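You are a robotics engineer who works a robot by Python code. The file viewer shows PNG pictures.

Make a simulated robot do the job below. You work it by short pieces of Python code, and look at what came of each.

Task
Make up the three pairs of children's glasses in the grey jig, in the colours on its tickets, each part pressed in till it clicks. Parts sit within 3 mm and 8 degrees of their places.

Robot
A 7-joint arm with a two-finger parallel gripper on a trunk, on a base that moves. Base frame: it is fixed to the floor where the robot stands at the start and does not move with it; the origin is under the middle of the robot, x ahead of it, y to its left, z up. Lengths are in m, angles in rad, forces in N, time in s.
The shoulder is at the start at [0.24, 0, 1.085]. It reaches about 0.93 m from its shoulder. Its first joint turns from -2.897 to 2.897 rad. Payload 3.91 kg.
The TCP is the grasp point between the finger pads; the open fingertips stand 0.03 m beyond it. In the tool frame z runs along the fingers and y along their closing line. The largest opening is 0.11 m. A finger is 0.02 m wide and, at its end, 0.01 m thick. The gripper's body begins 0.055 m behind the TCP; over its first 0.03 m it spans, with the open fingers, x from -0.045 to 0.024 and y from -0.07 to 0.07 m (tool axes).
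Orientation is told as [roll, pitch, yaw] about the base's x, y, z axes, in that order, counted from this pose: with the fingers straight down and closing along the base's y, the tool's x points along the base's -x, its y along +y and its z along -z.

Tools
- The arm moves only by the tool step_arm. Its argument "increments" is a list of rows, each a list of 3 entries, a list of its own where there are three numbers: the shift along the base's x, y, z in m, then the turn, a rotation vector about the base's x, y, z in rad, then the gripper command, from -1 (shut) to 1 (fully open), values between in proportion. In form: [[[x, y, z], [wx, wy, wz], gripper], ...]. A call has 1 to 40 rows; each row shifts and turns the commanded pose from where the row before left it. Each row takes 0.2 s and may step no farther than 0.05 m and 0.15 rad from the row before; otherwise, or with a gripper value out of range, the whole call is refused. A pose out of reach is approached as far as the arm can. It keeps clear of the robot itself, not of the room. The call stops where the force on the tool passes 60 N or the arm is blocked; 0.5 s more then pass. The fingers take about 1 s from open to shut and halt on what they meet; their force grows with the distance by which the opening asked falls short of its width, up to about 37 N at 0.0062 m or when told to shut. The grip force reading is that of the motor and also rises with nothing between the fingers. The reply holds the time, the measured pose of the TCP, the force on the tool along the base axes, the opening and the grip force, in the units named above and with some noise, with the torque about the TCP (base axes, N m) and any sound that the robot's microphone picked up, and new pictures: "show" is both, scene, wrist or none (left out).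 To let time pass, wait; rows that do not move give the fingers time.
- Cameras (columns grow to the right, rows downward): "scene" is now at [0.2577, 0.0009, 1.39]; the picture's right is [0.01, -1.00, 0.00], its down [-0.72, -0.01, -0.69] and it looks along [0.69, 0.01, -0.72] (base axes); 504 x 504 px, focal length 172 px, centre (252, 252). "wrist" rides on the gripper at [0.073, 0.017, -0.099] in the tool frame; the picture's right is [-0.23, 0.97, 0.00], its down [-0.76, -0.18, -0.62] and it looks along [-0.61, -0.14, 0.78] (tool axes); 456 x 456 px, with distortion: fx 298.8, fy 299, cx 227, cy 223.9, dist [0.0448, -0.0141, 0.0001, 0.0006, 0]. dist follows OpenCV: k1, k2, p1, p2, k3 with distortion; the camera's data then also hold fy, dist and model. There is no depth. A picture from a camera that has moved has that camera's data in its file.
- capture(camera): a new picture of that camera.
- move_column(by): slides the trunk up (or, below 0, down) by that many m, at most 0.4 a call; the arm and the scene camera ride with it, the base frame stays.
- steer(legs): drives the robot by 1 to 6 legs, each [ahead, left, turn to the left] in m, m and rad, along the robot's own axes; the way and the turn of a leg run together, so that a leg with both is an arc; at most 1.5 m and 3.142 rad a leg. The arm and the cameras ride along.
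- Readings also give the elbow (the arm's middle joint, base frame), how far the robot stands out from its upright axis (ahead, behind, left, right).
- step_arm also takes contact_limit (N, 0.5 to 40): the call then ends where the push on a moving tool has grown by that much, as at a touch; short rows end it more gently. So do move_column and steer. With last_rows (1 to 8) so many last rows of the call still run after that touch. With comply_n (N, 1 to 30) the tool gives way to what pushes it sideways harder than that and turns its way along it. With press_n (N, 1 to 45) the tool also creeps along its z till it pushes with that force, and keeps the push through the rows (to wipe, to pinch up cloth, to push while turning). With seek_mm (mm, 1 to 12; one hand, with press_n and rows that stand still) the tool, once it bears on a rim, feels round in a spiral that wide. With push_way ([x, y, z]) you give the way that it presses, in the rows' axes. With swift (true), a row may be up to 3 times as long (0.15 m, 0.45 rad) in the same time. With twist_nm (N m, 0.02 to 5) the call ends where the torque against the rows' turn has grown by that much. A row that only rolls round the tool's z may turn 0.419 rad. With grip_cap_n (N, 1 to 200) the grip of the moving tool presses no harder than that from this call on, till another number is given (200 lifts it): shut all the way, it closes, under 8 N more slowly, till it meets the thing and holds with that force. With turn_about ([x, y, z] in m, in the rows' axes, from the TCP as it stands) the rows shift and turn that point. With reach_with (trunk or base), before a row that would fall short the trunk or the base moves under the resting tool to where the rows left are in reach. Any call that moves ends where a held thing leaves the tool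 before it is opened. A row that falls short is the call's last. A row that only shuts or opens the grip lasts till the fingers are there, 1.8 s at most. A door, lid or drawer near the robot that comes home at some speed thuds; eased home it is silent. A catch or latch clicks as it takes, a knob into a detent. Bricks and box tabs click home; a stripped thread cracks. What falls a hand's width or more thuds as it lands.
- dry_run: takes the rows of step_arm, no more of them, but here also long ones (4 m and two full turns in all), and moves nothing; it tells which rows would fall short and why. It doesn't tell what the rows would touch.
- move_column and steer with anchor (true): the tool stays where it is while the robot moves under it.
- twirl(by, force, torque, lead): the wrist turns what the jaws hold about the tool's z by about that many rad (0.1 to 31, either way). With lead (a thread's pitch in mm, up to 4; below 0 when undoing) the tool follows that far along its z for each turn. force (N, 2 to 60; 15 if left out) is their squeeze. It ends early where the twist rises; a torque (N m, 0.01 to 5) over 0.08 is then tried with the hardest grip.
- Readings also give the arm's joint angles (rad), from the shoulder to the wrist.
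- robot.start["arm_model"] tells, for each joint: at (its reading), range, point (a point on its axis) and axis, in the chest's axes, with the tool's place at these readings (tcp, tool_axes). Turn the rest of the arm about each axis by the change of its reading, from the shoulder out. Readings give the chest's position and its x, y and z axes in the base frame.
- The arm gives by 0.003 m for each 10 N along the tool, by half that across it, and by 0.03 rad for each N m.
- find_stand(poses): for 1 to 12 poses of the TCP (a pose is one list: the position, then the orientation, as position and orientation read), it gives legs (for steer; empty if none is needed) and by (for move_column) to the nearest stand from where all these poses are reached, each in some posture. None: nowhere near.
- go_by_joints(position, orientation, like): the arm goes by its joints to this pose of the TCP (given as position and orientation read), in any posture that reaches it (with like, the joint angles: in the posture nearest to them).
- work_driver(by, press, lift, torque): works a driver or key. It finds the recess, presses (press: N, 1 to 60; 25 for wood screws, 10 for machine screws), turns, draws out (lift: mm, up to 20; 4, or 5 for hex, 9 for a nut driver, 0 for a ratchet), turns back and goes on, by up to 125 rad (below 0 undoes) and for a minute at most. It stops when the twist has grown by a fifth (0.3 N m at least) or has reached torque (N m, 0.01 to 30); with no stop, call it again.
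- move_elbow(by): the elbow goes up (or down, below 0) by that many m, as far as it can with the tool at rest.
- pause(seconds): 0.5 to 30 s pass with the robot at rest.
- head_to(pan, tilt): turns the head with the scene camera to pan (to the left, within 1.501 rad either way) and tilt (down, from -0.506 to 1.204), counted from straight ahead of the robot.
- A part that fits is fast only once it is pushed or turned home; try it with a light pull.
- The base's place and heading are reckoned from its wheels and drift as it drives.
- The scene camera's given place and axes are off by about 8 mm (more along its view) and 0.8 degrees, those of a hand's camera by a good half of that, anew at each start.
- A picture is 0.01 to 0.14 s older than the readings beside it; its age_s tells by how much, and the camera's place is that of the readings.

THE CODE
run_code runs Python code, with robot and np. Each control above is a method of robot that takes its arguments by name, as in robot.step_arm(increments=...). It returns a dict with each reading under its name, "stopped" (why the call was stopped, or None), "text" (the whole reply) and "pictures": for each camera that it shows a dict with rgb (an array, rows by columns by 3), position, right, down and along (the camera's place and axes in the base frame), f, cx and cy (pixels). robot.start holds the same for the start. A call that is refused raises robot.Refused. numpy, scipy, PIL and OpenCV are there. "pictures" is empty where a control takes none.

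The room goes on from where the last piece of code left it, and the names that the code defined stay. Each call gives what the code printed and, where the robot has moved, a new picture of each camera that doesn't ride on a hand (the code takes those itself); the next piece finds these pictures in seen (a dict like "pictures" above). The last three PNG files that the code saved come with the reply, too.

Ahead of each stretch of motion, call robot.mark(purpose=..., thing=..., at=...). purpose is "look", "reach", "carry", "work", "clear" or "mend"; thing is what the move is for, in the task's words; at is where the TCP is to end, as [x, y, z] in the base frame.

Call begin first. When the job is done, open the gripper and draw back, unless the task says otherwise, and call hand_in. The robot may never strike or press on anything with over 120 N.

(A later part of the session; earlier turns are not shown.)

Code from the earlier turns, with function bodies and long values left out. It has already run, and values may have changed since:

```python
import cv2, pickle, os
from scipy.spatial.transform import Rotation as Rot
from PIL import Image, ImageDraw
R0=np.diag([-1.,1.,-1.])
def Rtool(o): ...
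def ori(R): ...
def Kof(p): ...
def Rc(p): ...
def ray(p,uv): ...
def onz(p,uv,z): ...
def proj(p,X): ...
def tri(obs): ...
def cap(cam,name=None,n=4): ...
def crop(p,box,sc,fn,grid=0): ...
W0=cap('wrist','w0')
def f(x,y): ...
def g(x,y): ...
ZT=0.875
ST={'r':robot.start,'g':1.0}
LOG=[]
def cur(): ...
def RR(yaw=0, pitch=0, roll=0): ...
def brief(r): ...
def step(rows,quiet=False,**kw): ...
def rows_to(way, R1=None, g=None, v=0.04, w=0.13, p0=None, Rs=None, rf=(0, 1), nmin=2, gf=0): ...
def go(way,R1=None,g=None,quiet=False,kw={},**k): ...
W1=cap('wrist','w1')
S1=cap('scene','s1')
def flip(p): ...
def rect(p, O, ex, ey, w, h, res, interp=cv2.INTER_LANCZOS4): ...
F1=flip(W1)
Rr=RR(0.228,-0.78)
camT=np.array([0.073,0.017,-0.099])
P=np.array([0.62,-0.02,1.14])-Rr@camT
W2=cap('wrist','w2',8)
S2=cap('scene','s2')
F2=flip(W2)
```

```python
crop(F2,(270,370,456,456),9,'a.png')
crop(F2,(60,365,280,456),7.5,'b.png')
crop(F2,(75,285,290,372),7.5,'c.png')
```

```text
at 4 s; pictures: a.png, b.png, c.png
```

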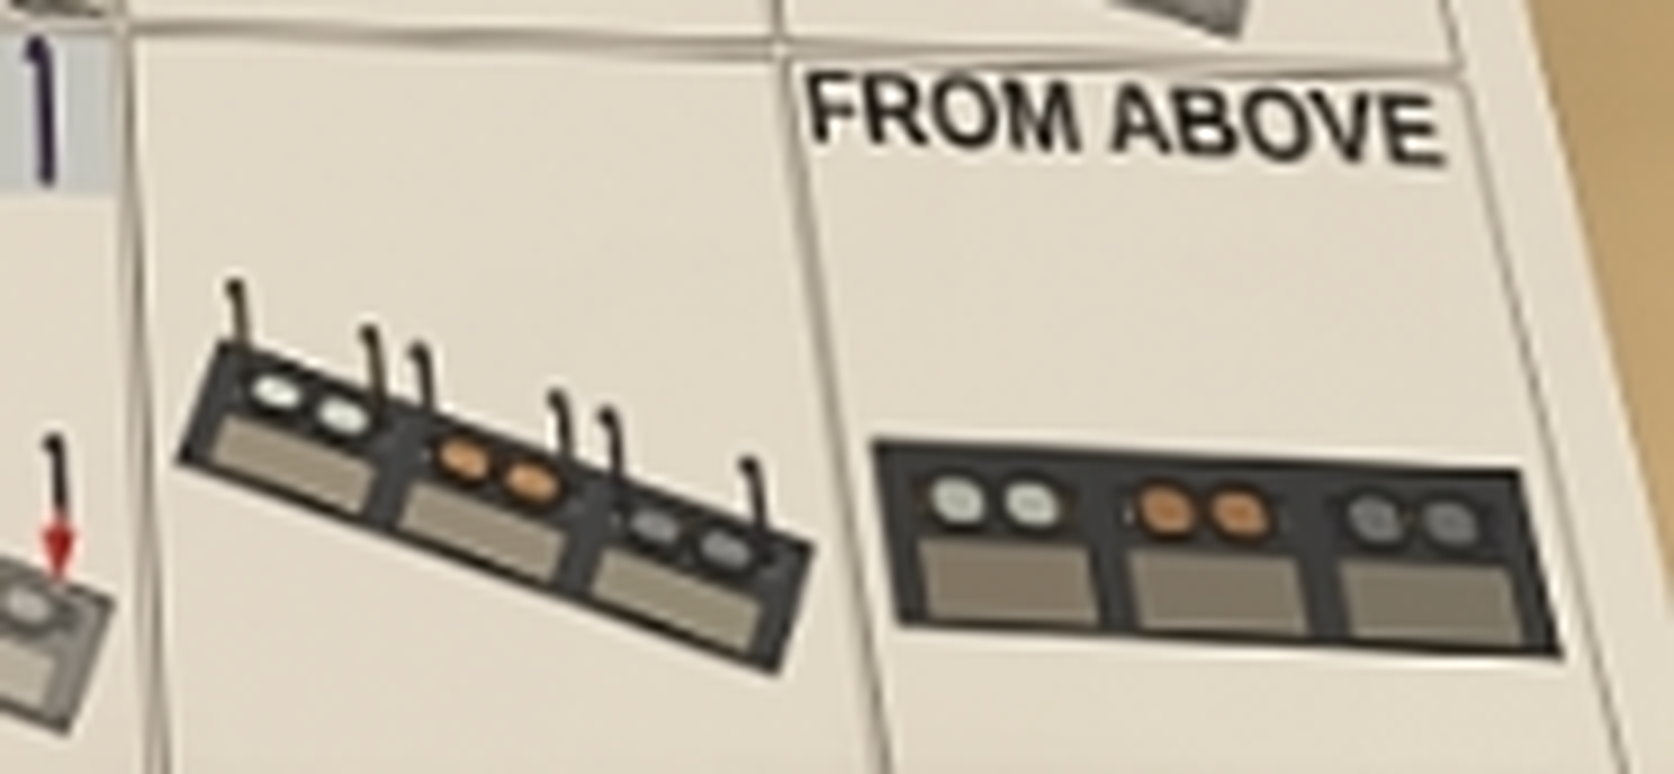

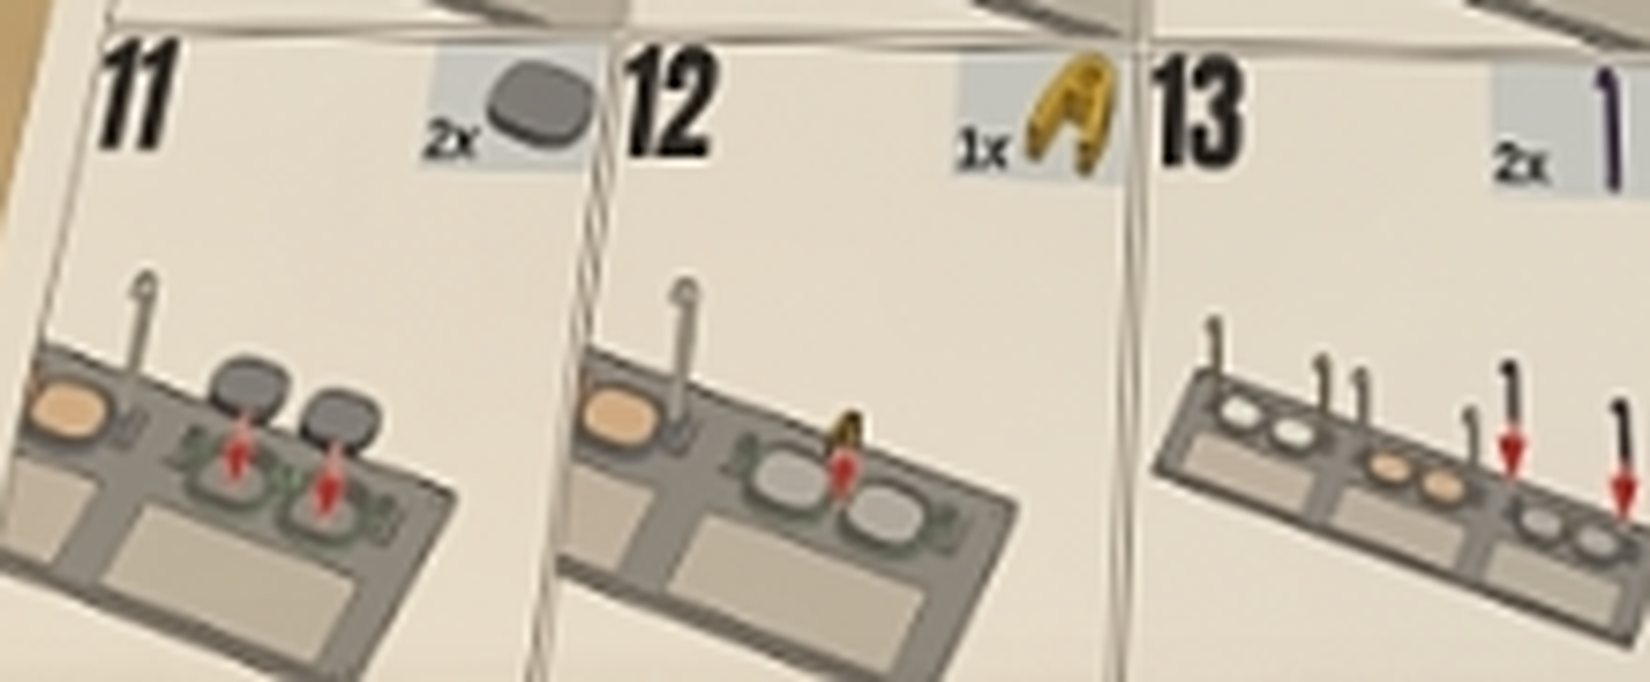

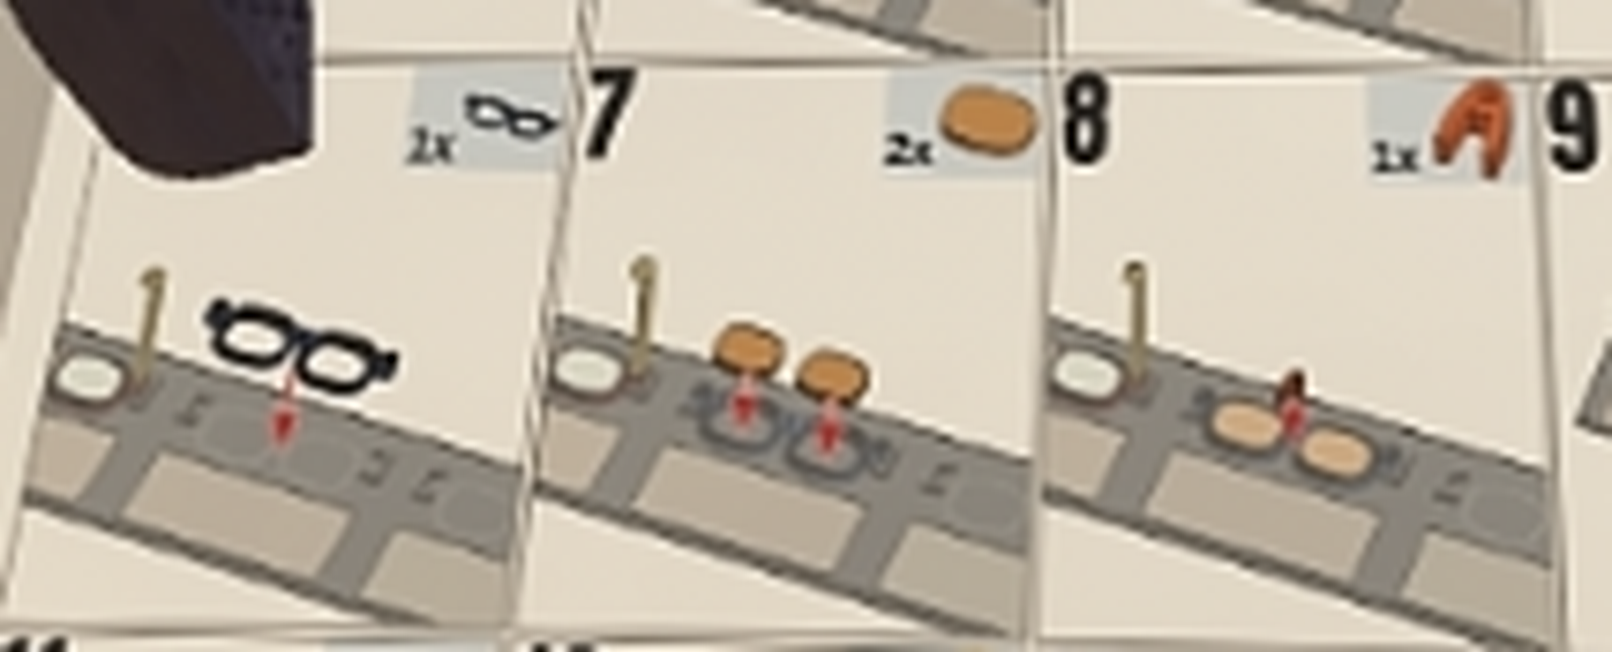

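```python
def top(p,xc,yc,w,h,z,res=0.0005):
    # top view: picture up = +x, right = -y
    O=np.array([xc+h/2,yc+w/2,z]);return rect(p,O,[0,-1,0],[-1,0,0],w,h,res),O,res
def topim(p,xc,yc,w,h,z,res=0.0005,grid=0.02,fn=None,polys=[]):
    a,O,res=top(p,xc,yc,w,h,z,res);im=Image.fromarray(a);d=ImageDraw.Draw(im)
    for x in np.arange(np.ceil((xc-h/2)/grid)*grid,xc+h/2,grid):
        v=(O[0]-x)/res;d.line([(0,v),(10,v)],fill=(0,255,255));d.text((12,v-5),'%.3f'%x,fill=(0,255,255))
        for y in np.arange(np.ceil((yc-w/2)/grid)*grid,yc+w/2,grid):
            u=(O[1]-y)/res;d.ellipse([u-1,v-1,u+1,v+1],fill=(0,255,255))
    for y in np.arange(np.ceil((yc-w/2)/grid)*grid,yc+w/2,grid):
        u=(O[1]-y)/res;d.line([(u,0),(u,10)],fill=(0,255,255));d.text((u-14,12),'%.3f'%y,fill=(0,255,255))
    for P in polys:
        P=np.array(P);uv=np.c_[(O[1]-P[:,1])/res,(O[0]-P[:,0])/res]
        if len(P)==1: u,v=uv[0];d.line([(u-6,v),(u+6,v)],fill=(255,0,255));d.line([(u,v-6),(u,v+6)],fill=(255,0,255))
        else: d.line([tuple(q) for q in uv],fill=(255,0,255))
    if fn: im.save(fn)
    return im
topim(F1,0.69,-0.03,0.85,0.40,0.88,grid=0.05,fn='a.png')
topim(W0,0.69,-0.03,0.85,0.40,0.88,grid=0.05,fn='b.png')
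topim(S2,0.69,-0.03,0.85,0.40,0.88,grid=0.05,fn='c.png')
```

```text
at 4 s; pictures: a.png, b.png, c.png
```

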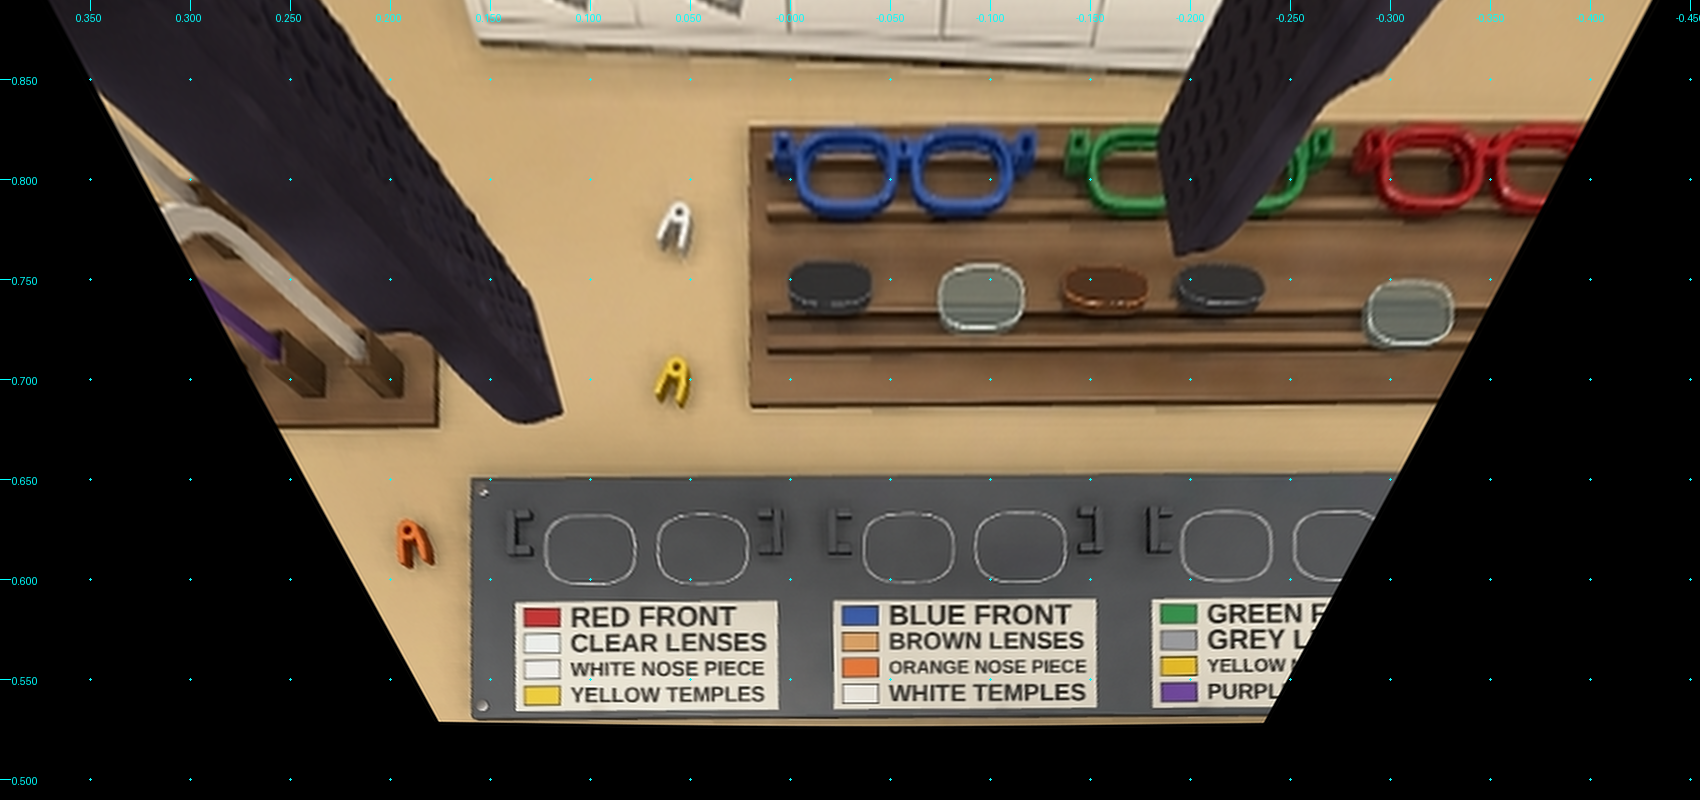

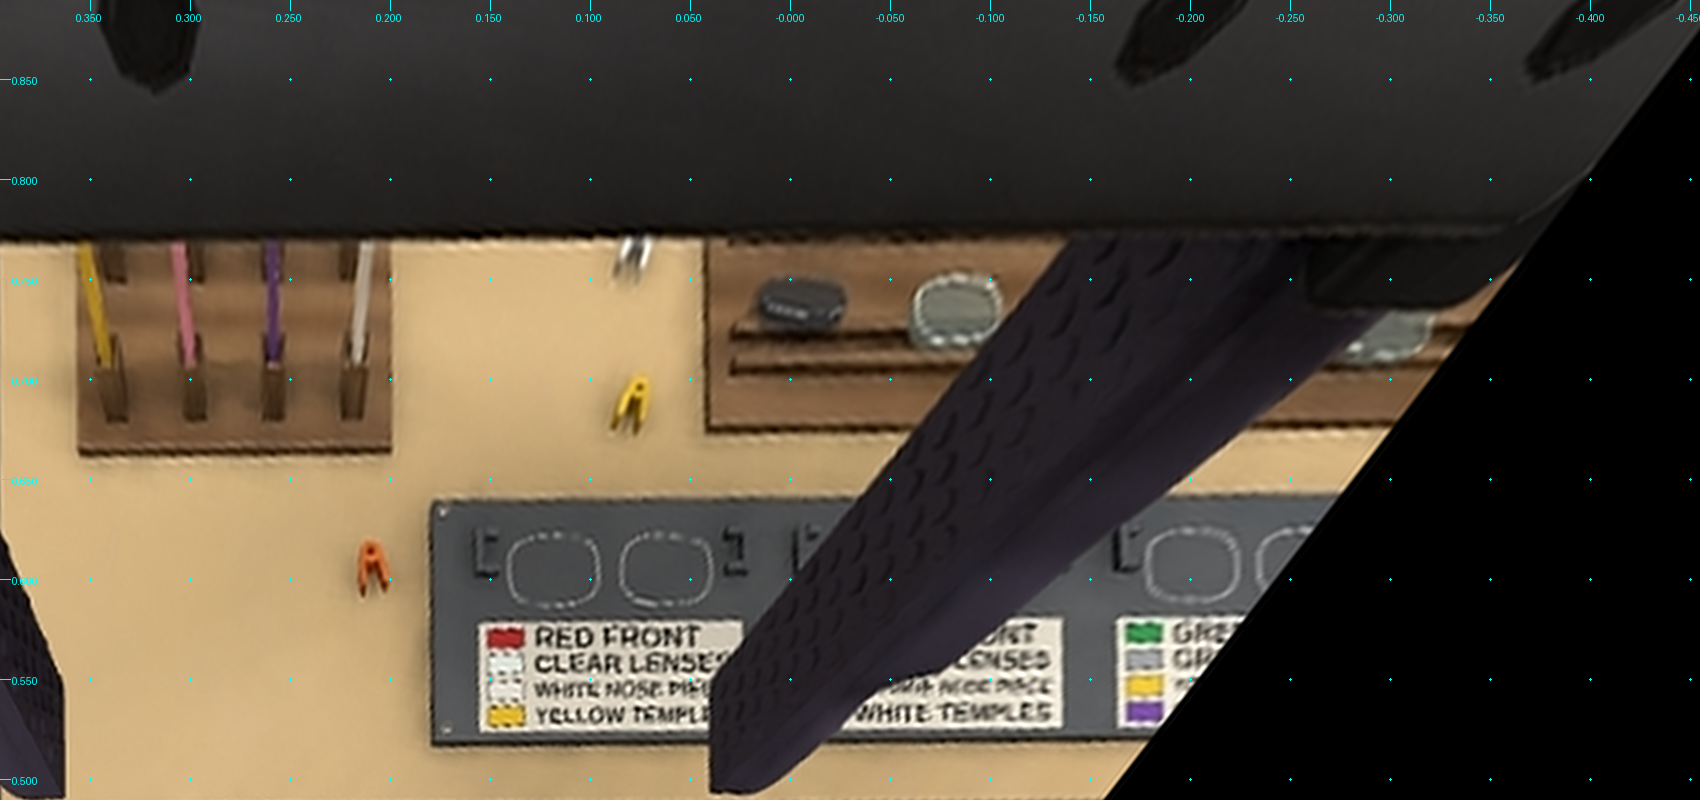

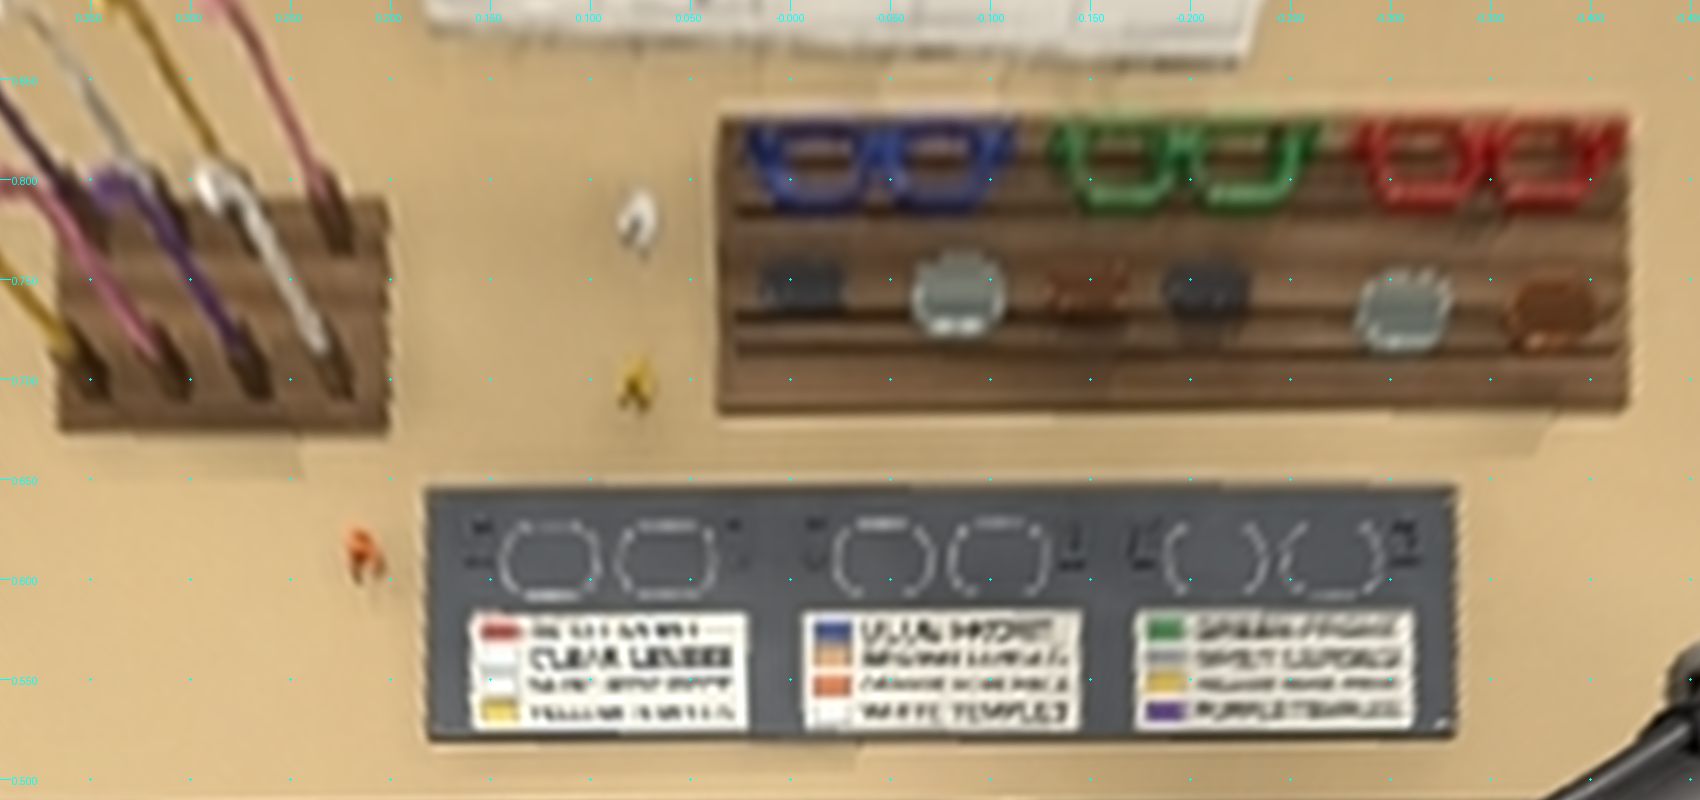

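```python
ps=[robot.capture(camera='wrist')['pictures']['wrist'] for i in range(10)]
print(np.array([p['position'] for p in ps]).std(0),np.array([p['along'] for p in ps]).std(0))
print(ps[0]['position'],ps[1]['position'],ps[0]['along'])
A=np.array([p['rgb'] for p in ps],float);print('pix noise',A.std(0).mean())
for r,p in ((robot.start,W0),(LOG[0],W1),(LOG[1],W2)):
    R=Rtool(r['orientation']);print((R.T@(p['position']-np.array(r['position']))).round(4),(R.T@Rc(p)).T.round(4).tolist())
AM=robot.start['arm_model']
def fk(q,full=False):
    R=np.eye(3);t=np.zeros(3);pts=[];axs=[]
    for i in range(7):
        a=np.array(AM['axis'][i]);a=a/np.linalg.norm(a);p=np.array(AM['point'][i])
        pts.append(R@p+t);axs.append(R@a)
        Ri=Rot.from_rotvec(a*(q[i]-AM['at'][i])).as_matrix();ti=p-Ri@p
        t=R@ti+t;R=R@Ri
    P=R@np.array(AM['tcp'])+t;T=R@np.array(AM['tool_axes']).T
    return (P,T,np.array(pts),np.array(axs)) if full else (P,T)
for r in LOG:
    P,T,pts,_=fk(r['joint angles'],True);print(P+r['chest position'],r['position'],ori(T),r['orientation'],r['chest position'],r['trunk travel left (down, up)'],r['robot x, y, heading']);print((pts+r['chest position']).round(3))
crop(F1,(0,220,100,330),10,'a.png',10)
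crop(S2,(140,220,215,275),14,'b.png',5)
```

```text
[1.11022302e-16 0.00000000e+00 2.22044605e-16] [0.00000000e+00 0.00000000e+00 2.77555756e-17]
[ 0.6195 -0.0171  1.1404] [ 0.6195 -0.0171  1.1404] [ 9.923e-01 -3.000e-04 -1.245e-01]
pix noise 4.412181406893727
[ 0.0745  0.0169 -0.0991] [[-0.226, 0.9742, 0.0001], [-0.7619, -0.1766, -0.6232], [-0.6071, -0.141, 0.782]]
[ 0.0734  0.0166 -0.0994] [[-0.2259, 0.9742, -0.0006], [-0.7625, -0.1771, -0.6223], [-0.6063, -0.1401, 0.7828]]
[ 0.0723  0.0175 -0.1001] [[-0.2246, 0.9745, 0.0004], [-0.7646, -0.1759, -0.6201], [-0.6042, -0.1395, 0.7846]]
[ 0.55870427 -0.03072739  1.13017395] [0.5592, -0.0319, 1.1307] [-0.02298174 -0.11897766  0.230824  ] [-0.024, -0.12, 0.229] [0.1392, 0.001, 1.0849] [-0.6, 0.082] [0.0011, -0.0003, 0.001]
[[ 2.390e-01  1.000e-03  1.185e+00]
 [ 2.390e-01  1.000e-03  1.085e+00]
 [ 2.660e-01 -9.900e-02  1.116e+00]
 [ 3.530e-01 -3.190e-01  1.209e+00]
 [ 4.260e-01 -2.400e-01  1.262e+00]
 [ 5.340e-01 -3.200e-02  1.334e+00]
 [ 5.420e-01 -3.100e-02  1.264e+00]]
[ 0.74204201 -0.0170998   1.1220444 ] [0.7427, -0.0179, 1.1212] [-0.22390946 -0.75138874  0.31821302] [-0.223, -0.751, 0.317] [0.1392, 0.0009, 1.0849] [-0.6, 0.082] [0.0011, -0.0003, 0.001]
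[[ 2.390e-01  1.000e-03  1.185e+00]
 [ 2.390e-01  1.000e-03  1.085e+00]
 [ 2.800e-01 -9.600e-02  1.109e+00]
 [ 4.030e-01 -3.080e-01  1.179e+00]
 [ 4.840e-01 -2.270e-01  1.217e+00]
 [ 5.980e-01 -1.700e-02  1.268e+00]
 [ 6.470e-01 -1.700e-02  1.218e+00]]
at 4 s; pictures: a.png, b.png
```

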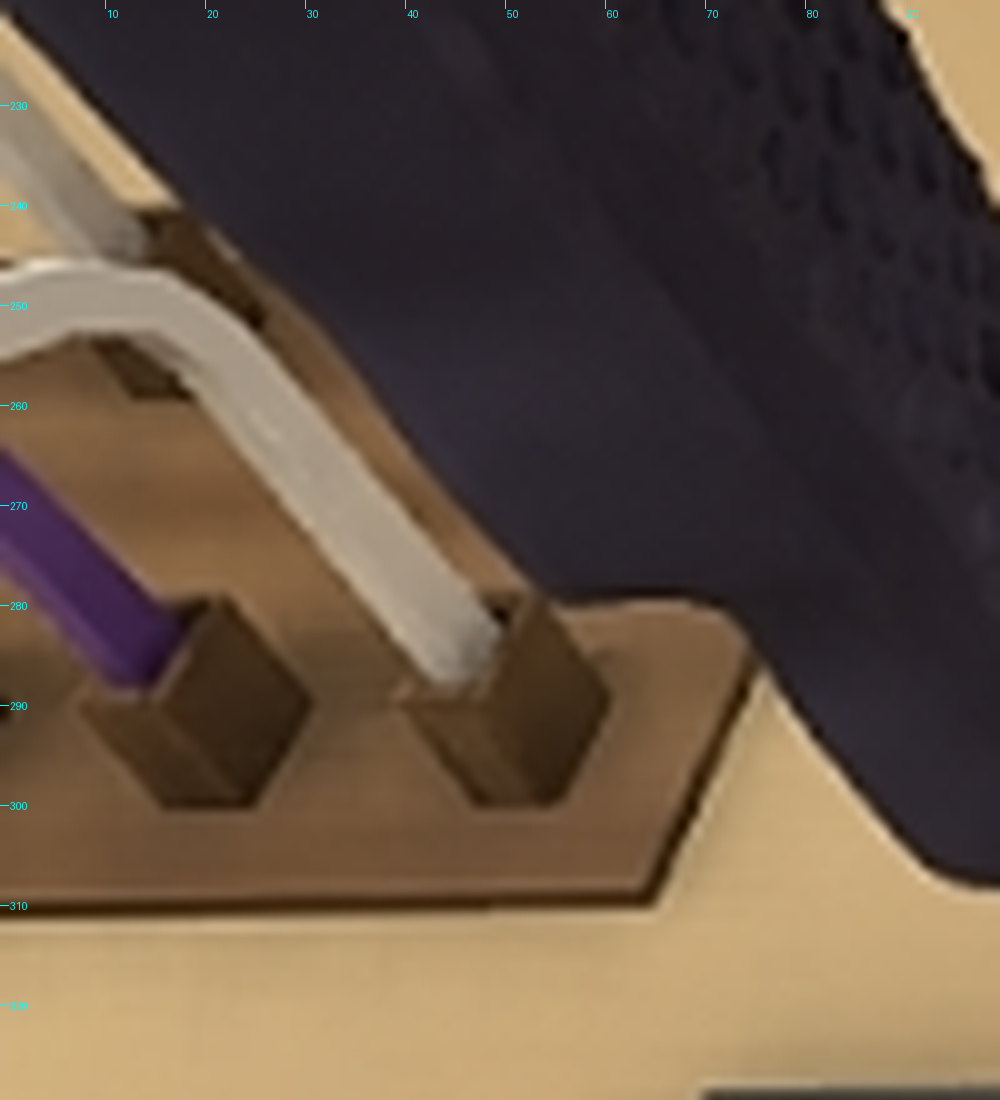

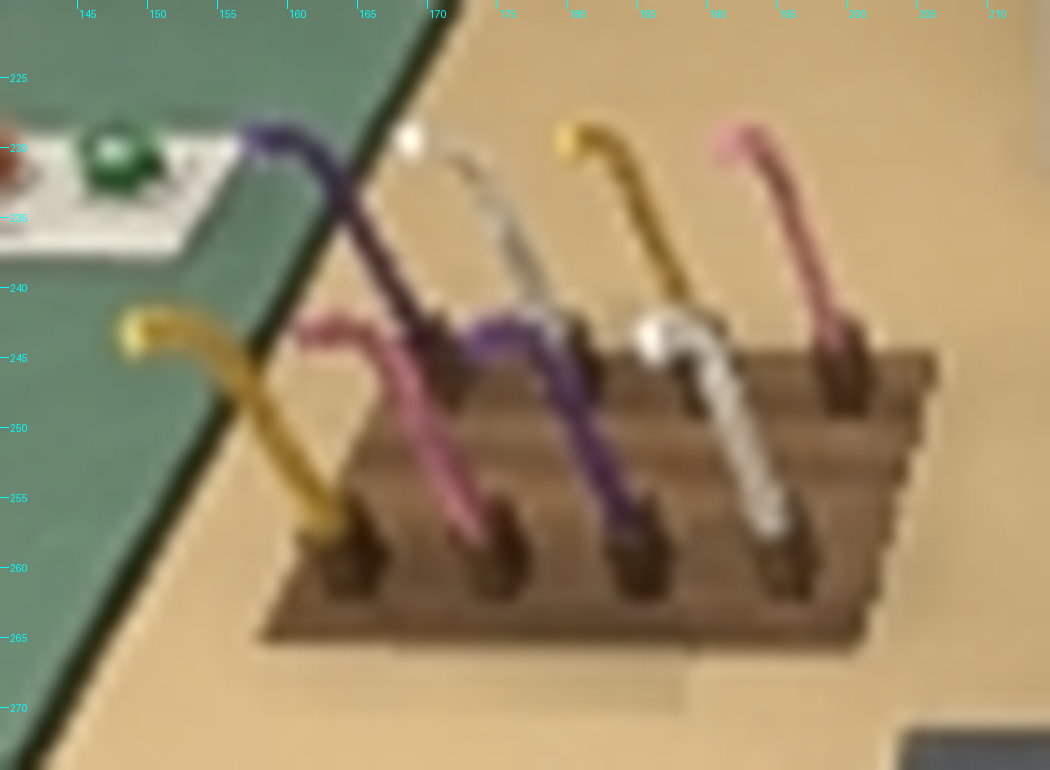

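```python
def dry(P,R):
    pc,Rcur=cur();rv=Rot.from_matrix(R@Rcur.T).as_rotvec()
    return robot.dry_run(increments=[[(np.array(P)-pc).tolist(),rv.tolist(),1]])['text']
for P,yaw in [([0.82,-0.36,0.9],0),([0.82,-0.36,0.9],-1.57),([0.82,-0.36,1.0],-1.57),([0.74,-0.39,0.89],0),([0.78,0.34,0.95],0),([0.78,0.34,1.1],0),([0.62,0.08,0.89],-1.57),([0.62,0.08,0.89],0),([0.62,-0.24,0.89],0),([0.62,-0.24,0.89],1.57),([0.62,-0.08,0.89],1.57)]:
    print(P,yaw,dry(P,RR(yaw)))
def ncc_shift(a,b):
    a=cv2.cvtColor(a,cv2.COLOR_RGB2GRAY).astype(np.float32);b=cv2.cvtColor(b,cv2.COLOR_RGB2GRAY).astype(np.float32)
    m=cv2.matchTemplate(b,a,cv2.TM_CCOEFF_NORMED);j,i=np.unravel_index(m.argmax(),m.shape)
    di=dj=0
    if 0<i<m.shape[1]-1 and 0<j<m.shape[0]-1:
        di=0.5*(m[j,i-1]-m[j,i+1])/(m[j,i-1]-2*m[j,i]+m[j,i+1]);dj=0.5*(m[j-1,i]-m[j+1,i])/(m[j-1,i]-2*m[j,i]+m[j+1,i])
    return i+di-(m.shape[1]-1)/2,j+dj-(m.shape[0]-1)/2,m.max()
for c in [(0.595,0.125),(0.555,0.125),(0.63,0.105),(0.59,-0.205),(0.555,-0.13)]:
    for z in (0.858,):
        a=top(F1,c[0],c[1],0.03,0.03,z)[0]
        for q in (W0,S2):
            b=top(q,c[0],c[1],0.08,0.08,z)[0];u,v,m=ncc_shift(a,b);print(c,z,'dx %.1f dy %.1f  %.2f'%(-v*.5,-u*.5,m))
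topim(F1,0.70,-0.03,0.85,0.40,0.858,grid=0.05,fn='a.png')
```

```text
[0.82, -0.36, 0.9] 0 would fall short: row 1 (row 1: joint 7 at its end (1 is at the shoulder); short by 0.08 m and 0.157 rad; another posture of the arm reaches the last pose; with reach_with the robot looks for a place from which the rows are in reach)
[0.82, -0.36, 0.9] -1.57 every row is in reach
[0.82, -0.36, 1.0] -1.57 every row is in reach
[0.74, -0.39, 0.89] 0 would fall short: row 1 (row 1: joint 7 at its end (1 is at the shoulder); short by 0.08 m and 0.14 rad; another posture of the arm reaches the last pose; with reach_with the robot looks for a place from which the rows are in reach)
[0.78, 0.34, 0.95] 0 every row is in reach
[0.78, 0.34, 1.1] 0 every row is in reach
[0.62, 0.08, 0.89] -1.57 every row is in reach
[0.62, 0.08, 0.89] 0 every row is in reach
[0.62, -0.24, 0.89] 0 every row is in reach
[0.62, -0.24, 0.89] 1.57 would fall short: row 1 (row 1: joint 7 at its end (1 is at the shoulder); short by 0.23 m and 1.03 rad; another posture of the arm reaches the last pose; with reach_with the robot looks for a place from which the rows are in reach)
[0.62, -0.08, 0.89] 1.57 would fall short: row 1 (row 1: joint 7 at its end (1 is at the shoulder); short by 0.158 m and 0.873 rad; another posture of the arm reaches the last pose; with reach_with the robot looks for a place from which the rows are in reach)
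(0.595, 0.125) 0.858 dx -0.8 dy 1.3  0.90
(0.595, 0.125) 0.858 dx -0.5 dy 16.3  0.73
(0.555, 0.125) 0.858 dx -0.7 dy 1.1  0.77
(0.555, 0.125) 0.858 dx -1.1 dy 17.2  0.56
(0.63, 0.105) 0.858 dx -0.9 dy 0.7  0.56
(0.63, 0.105) 0.858 dx -0.1 dy 15.7  0.51
(0.59, -0.205) 0.858 dx -0.0 dy 2.5  0.93
(0.59, -0.205) 0.858 dx -0.9 dy 9.2  0.77
(0.555, -0.13) 0.858 dx -0.2 dy 2.1  0.70
(0.555, -0.13) 0.858 dx -2.2 dy 10.9  0.63
at 4 s; pictures: scene, a.png
```

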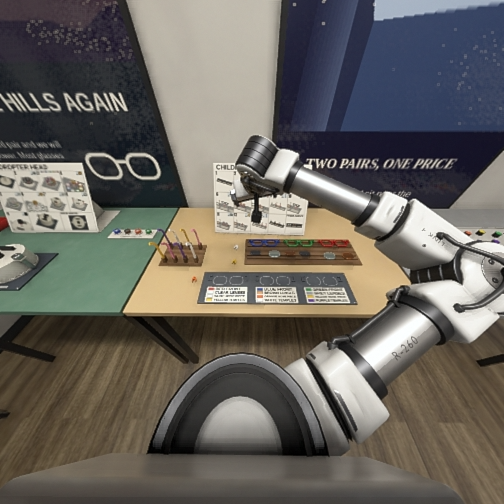

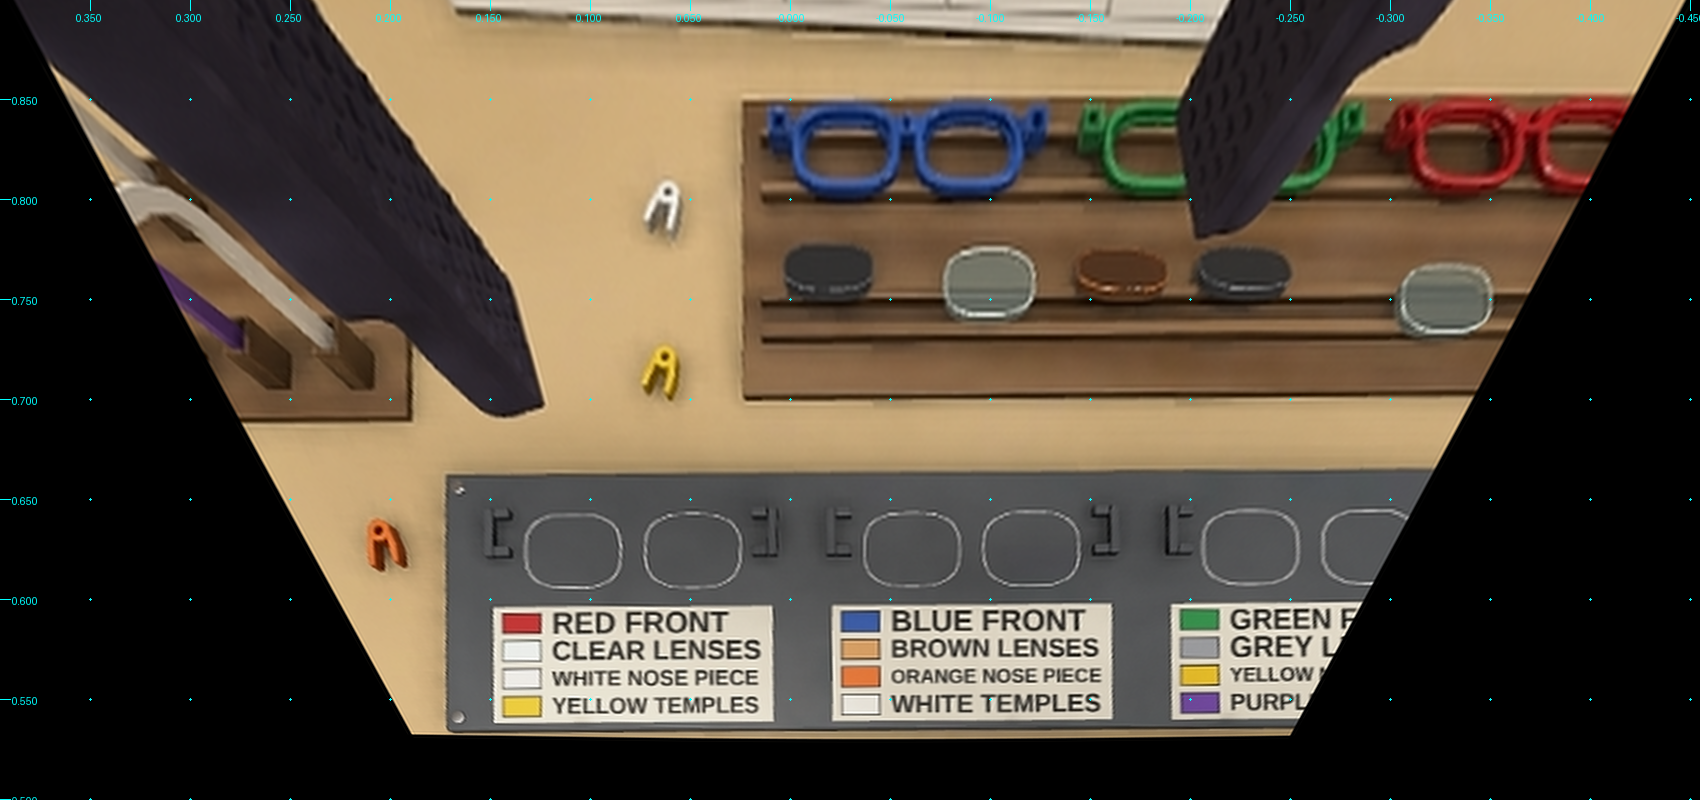

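```python
def G(w): return float(np.clip(2*w/0.11-1,-1,1))
VIEWS=[('w0',robot.start),('w1',LOG[0]),('w2',LOG[1])]
def look(name,n=6):
    p=cap('wrist',name,n);p['gw']=ST['r']['grip_width'];VIEWS.append((name,ST['r']));return p
robot.mark(purpose='reach',thing='red front',at=[0.82,-0.365,0.895])
rows=rows_to([0.775,-0.19,1.04],RR(-np.pi/2),G(0.075))
print(len(rows),robot.dry_run(increments=rows)['text'])
step(rows)
W3=look('w3');S3=cap('scene','s3')
crop(flip(W3),(0,130,456,456),3.5,'a.png',20)
print(ST['r']['joint angles'],ST['r']['elbow'])
```

```text
16 every row is in reach
{'t': 8.1, 'position': [0.7762, -0.1914, 1.0415], 'orientation': [-0.003, -0.003, -1.568], 'wrist_force': [0.5, 0.0, 0.4], 'moment': [0.0, 0.0, 0.05], 'grip_width': 0.075, 'finger_force': 0.2, 'stopped': None}
   >> joints allow a turn about the tool's z of: [4.189, -1.745]
[1.073, 1.787, -1.391, 1.424, -1.382, 1.778, -1.185] [0.4391, -0.2877, 1.1663]
at 8 s; pictures: scene, a.png
```

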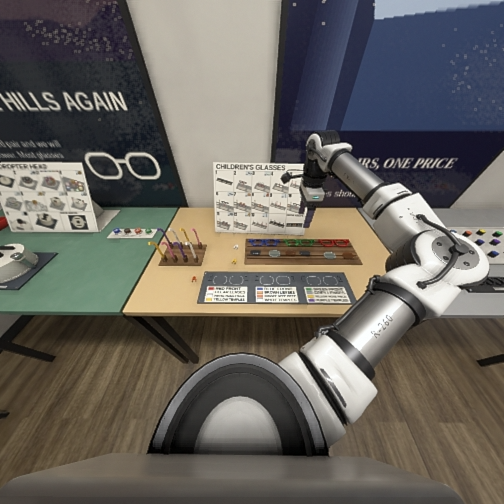

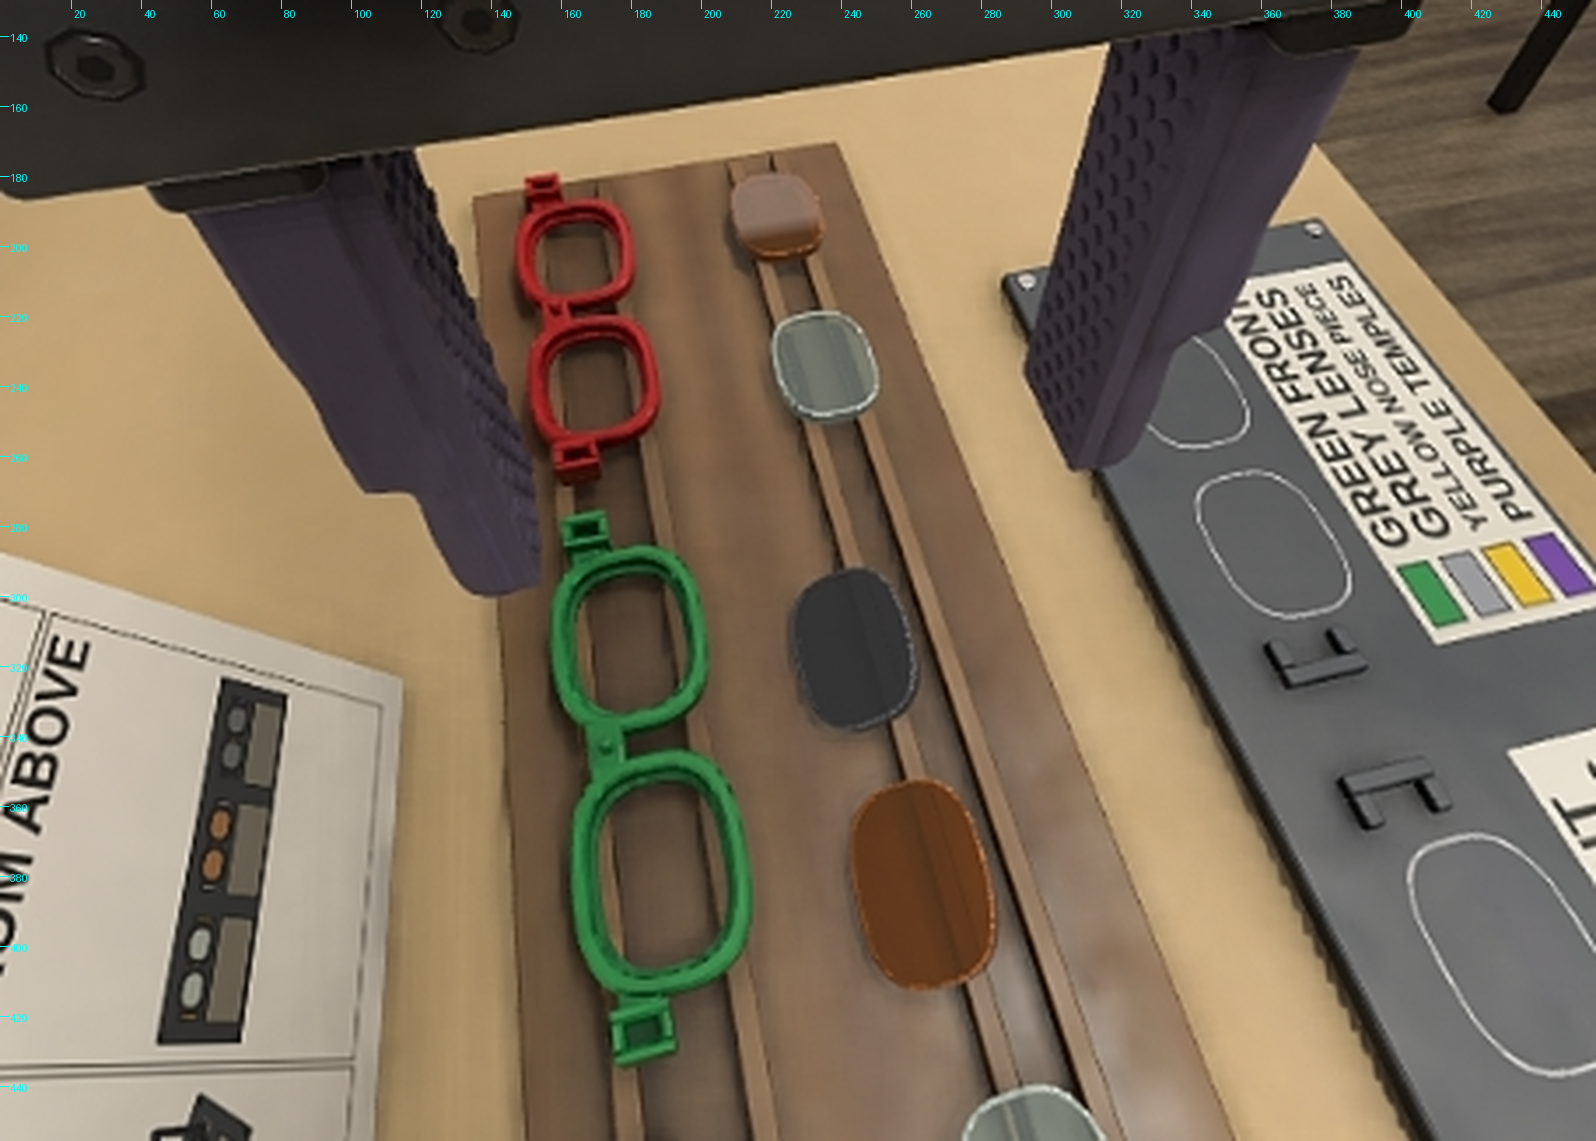

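```python
F3=flip(W3)
topim(F3,0.785,-0.26,0.40,0.17,0.872,res=0.00025,grid=0.02,fn='a.png')
topim(F3,0.62,-0.24,0.34,0.14,0.856,res=0.00025,grid=0.02,fn='b.png')
crop(F3,(140,270,310,445),7,'c.png',10)
```

```text
at 8 s; pictures: a.png, b.png, c.png
```

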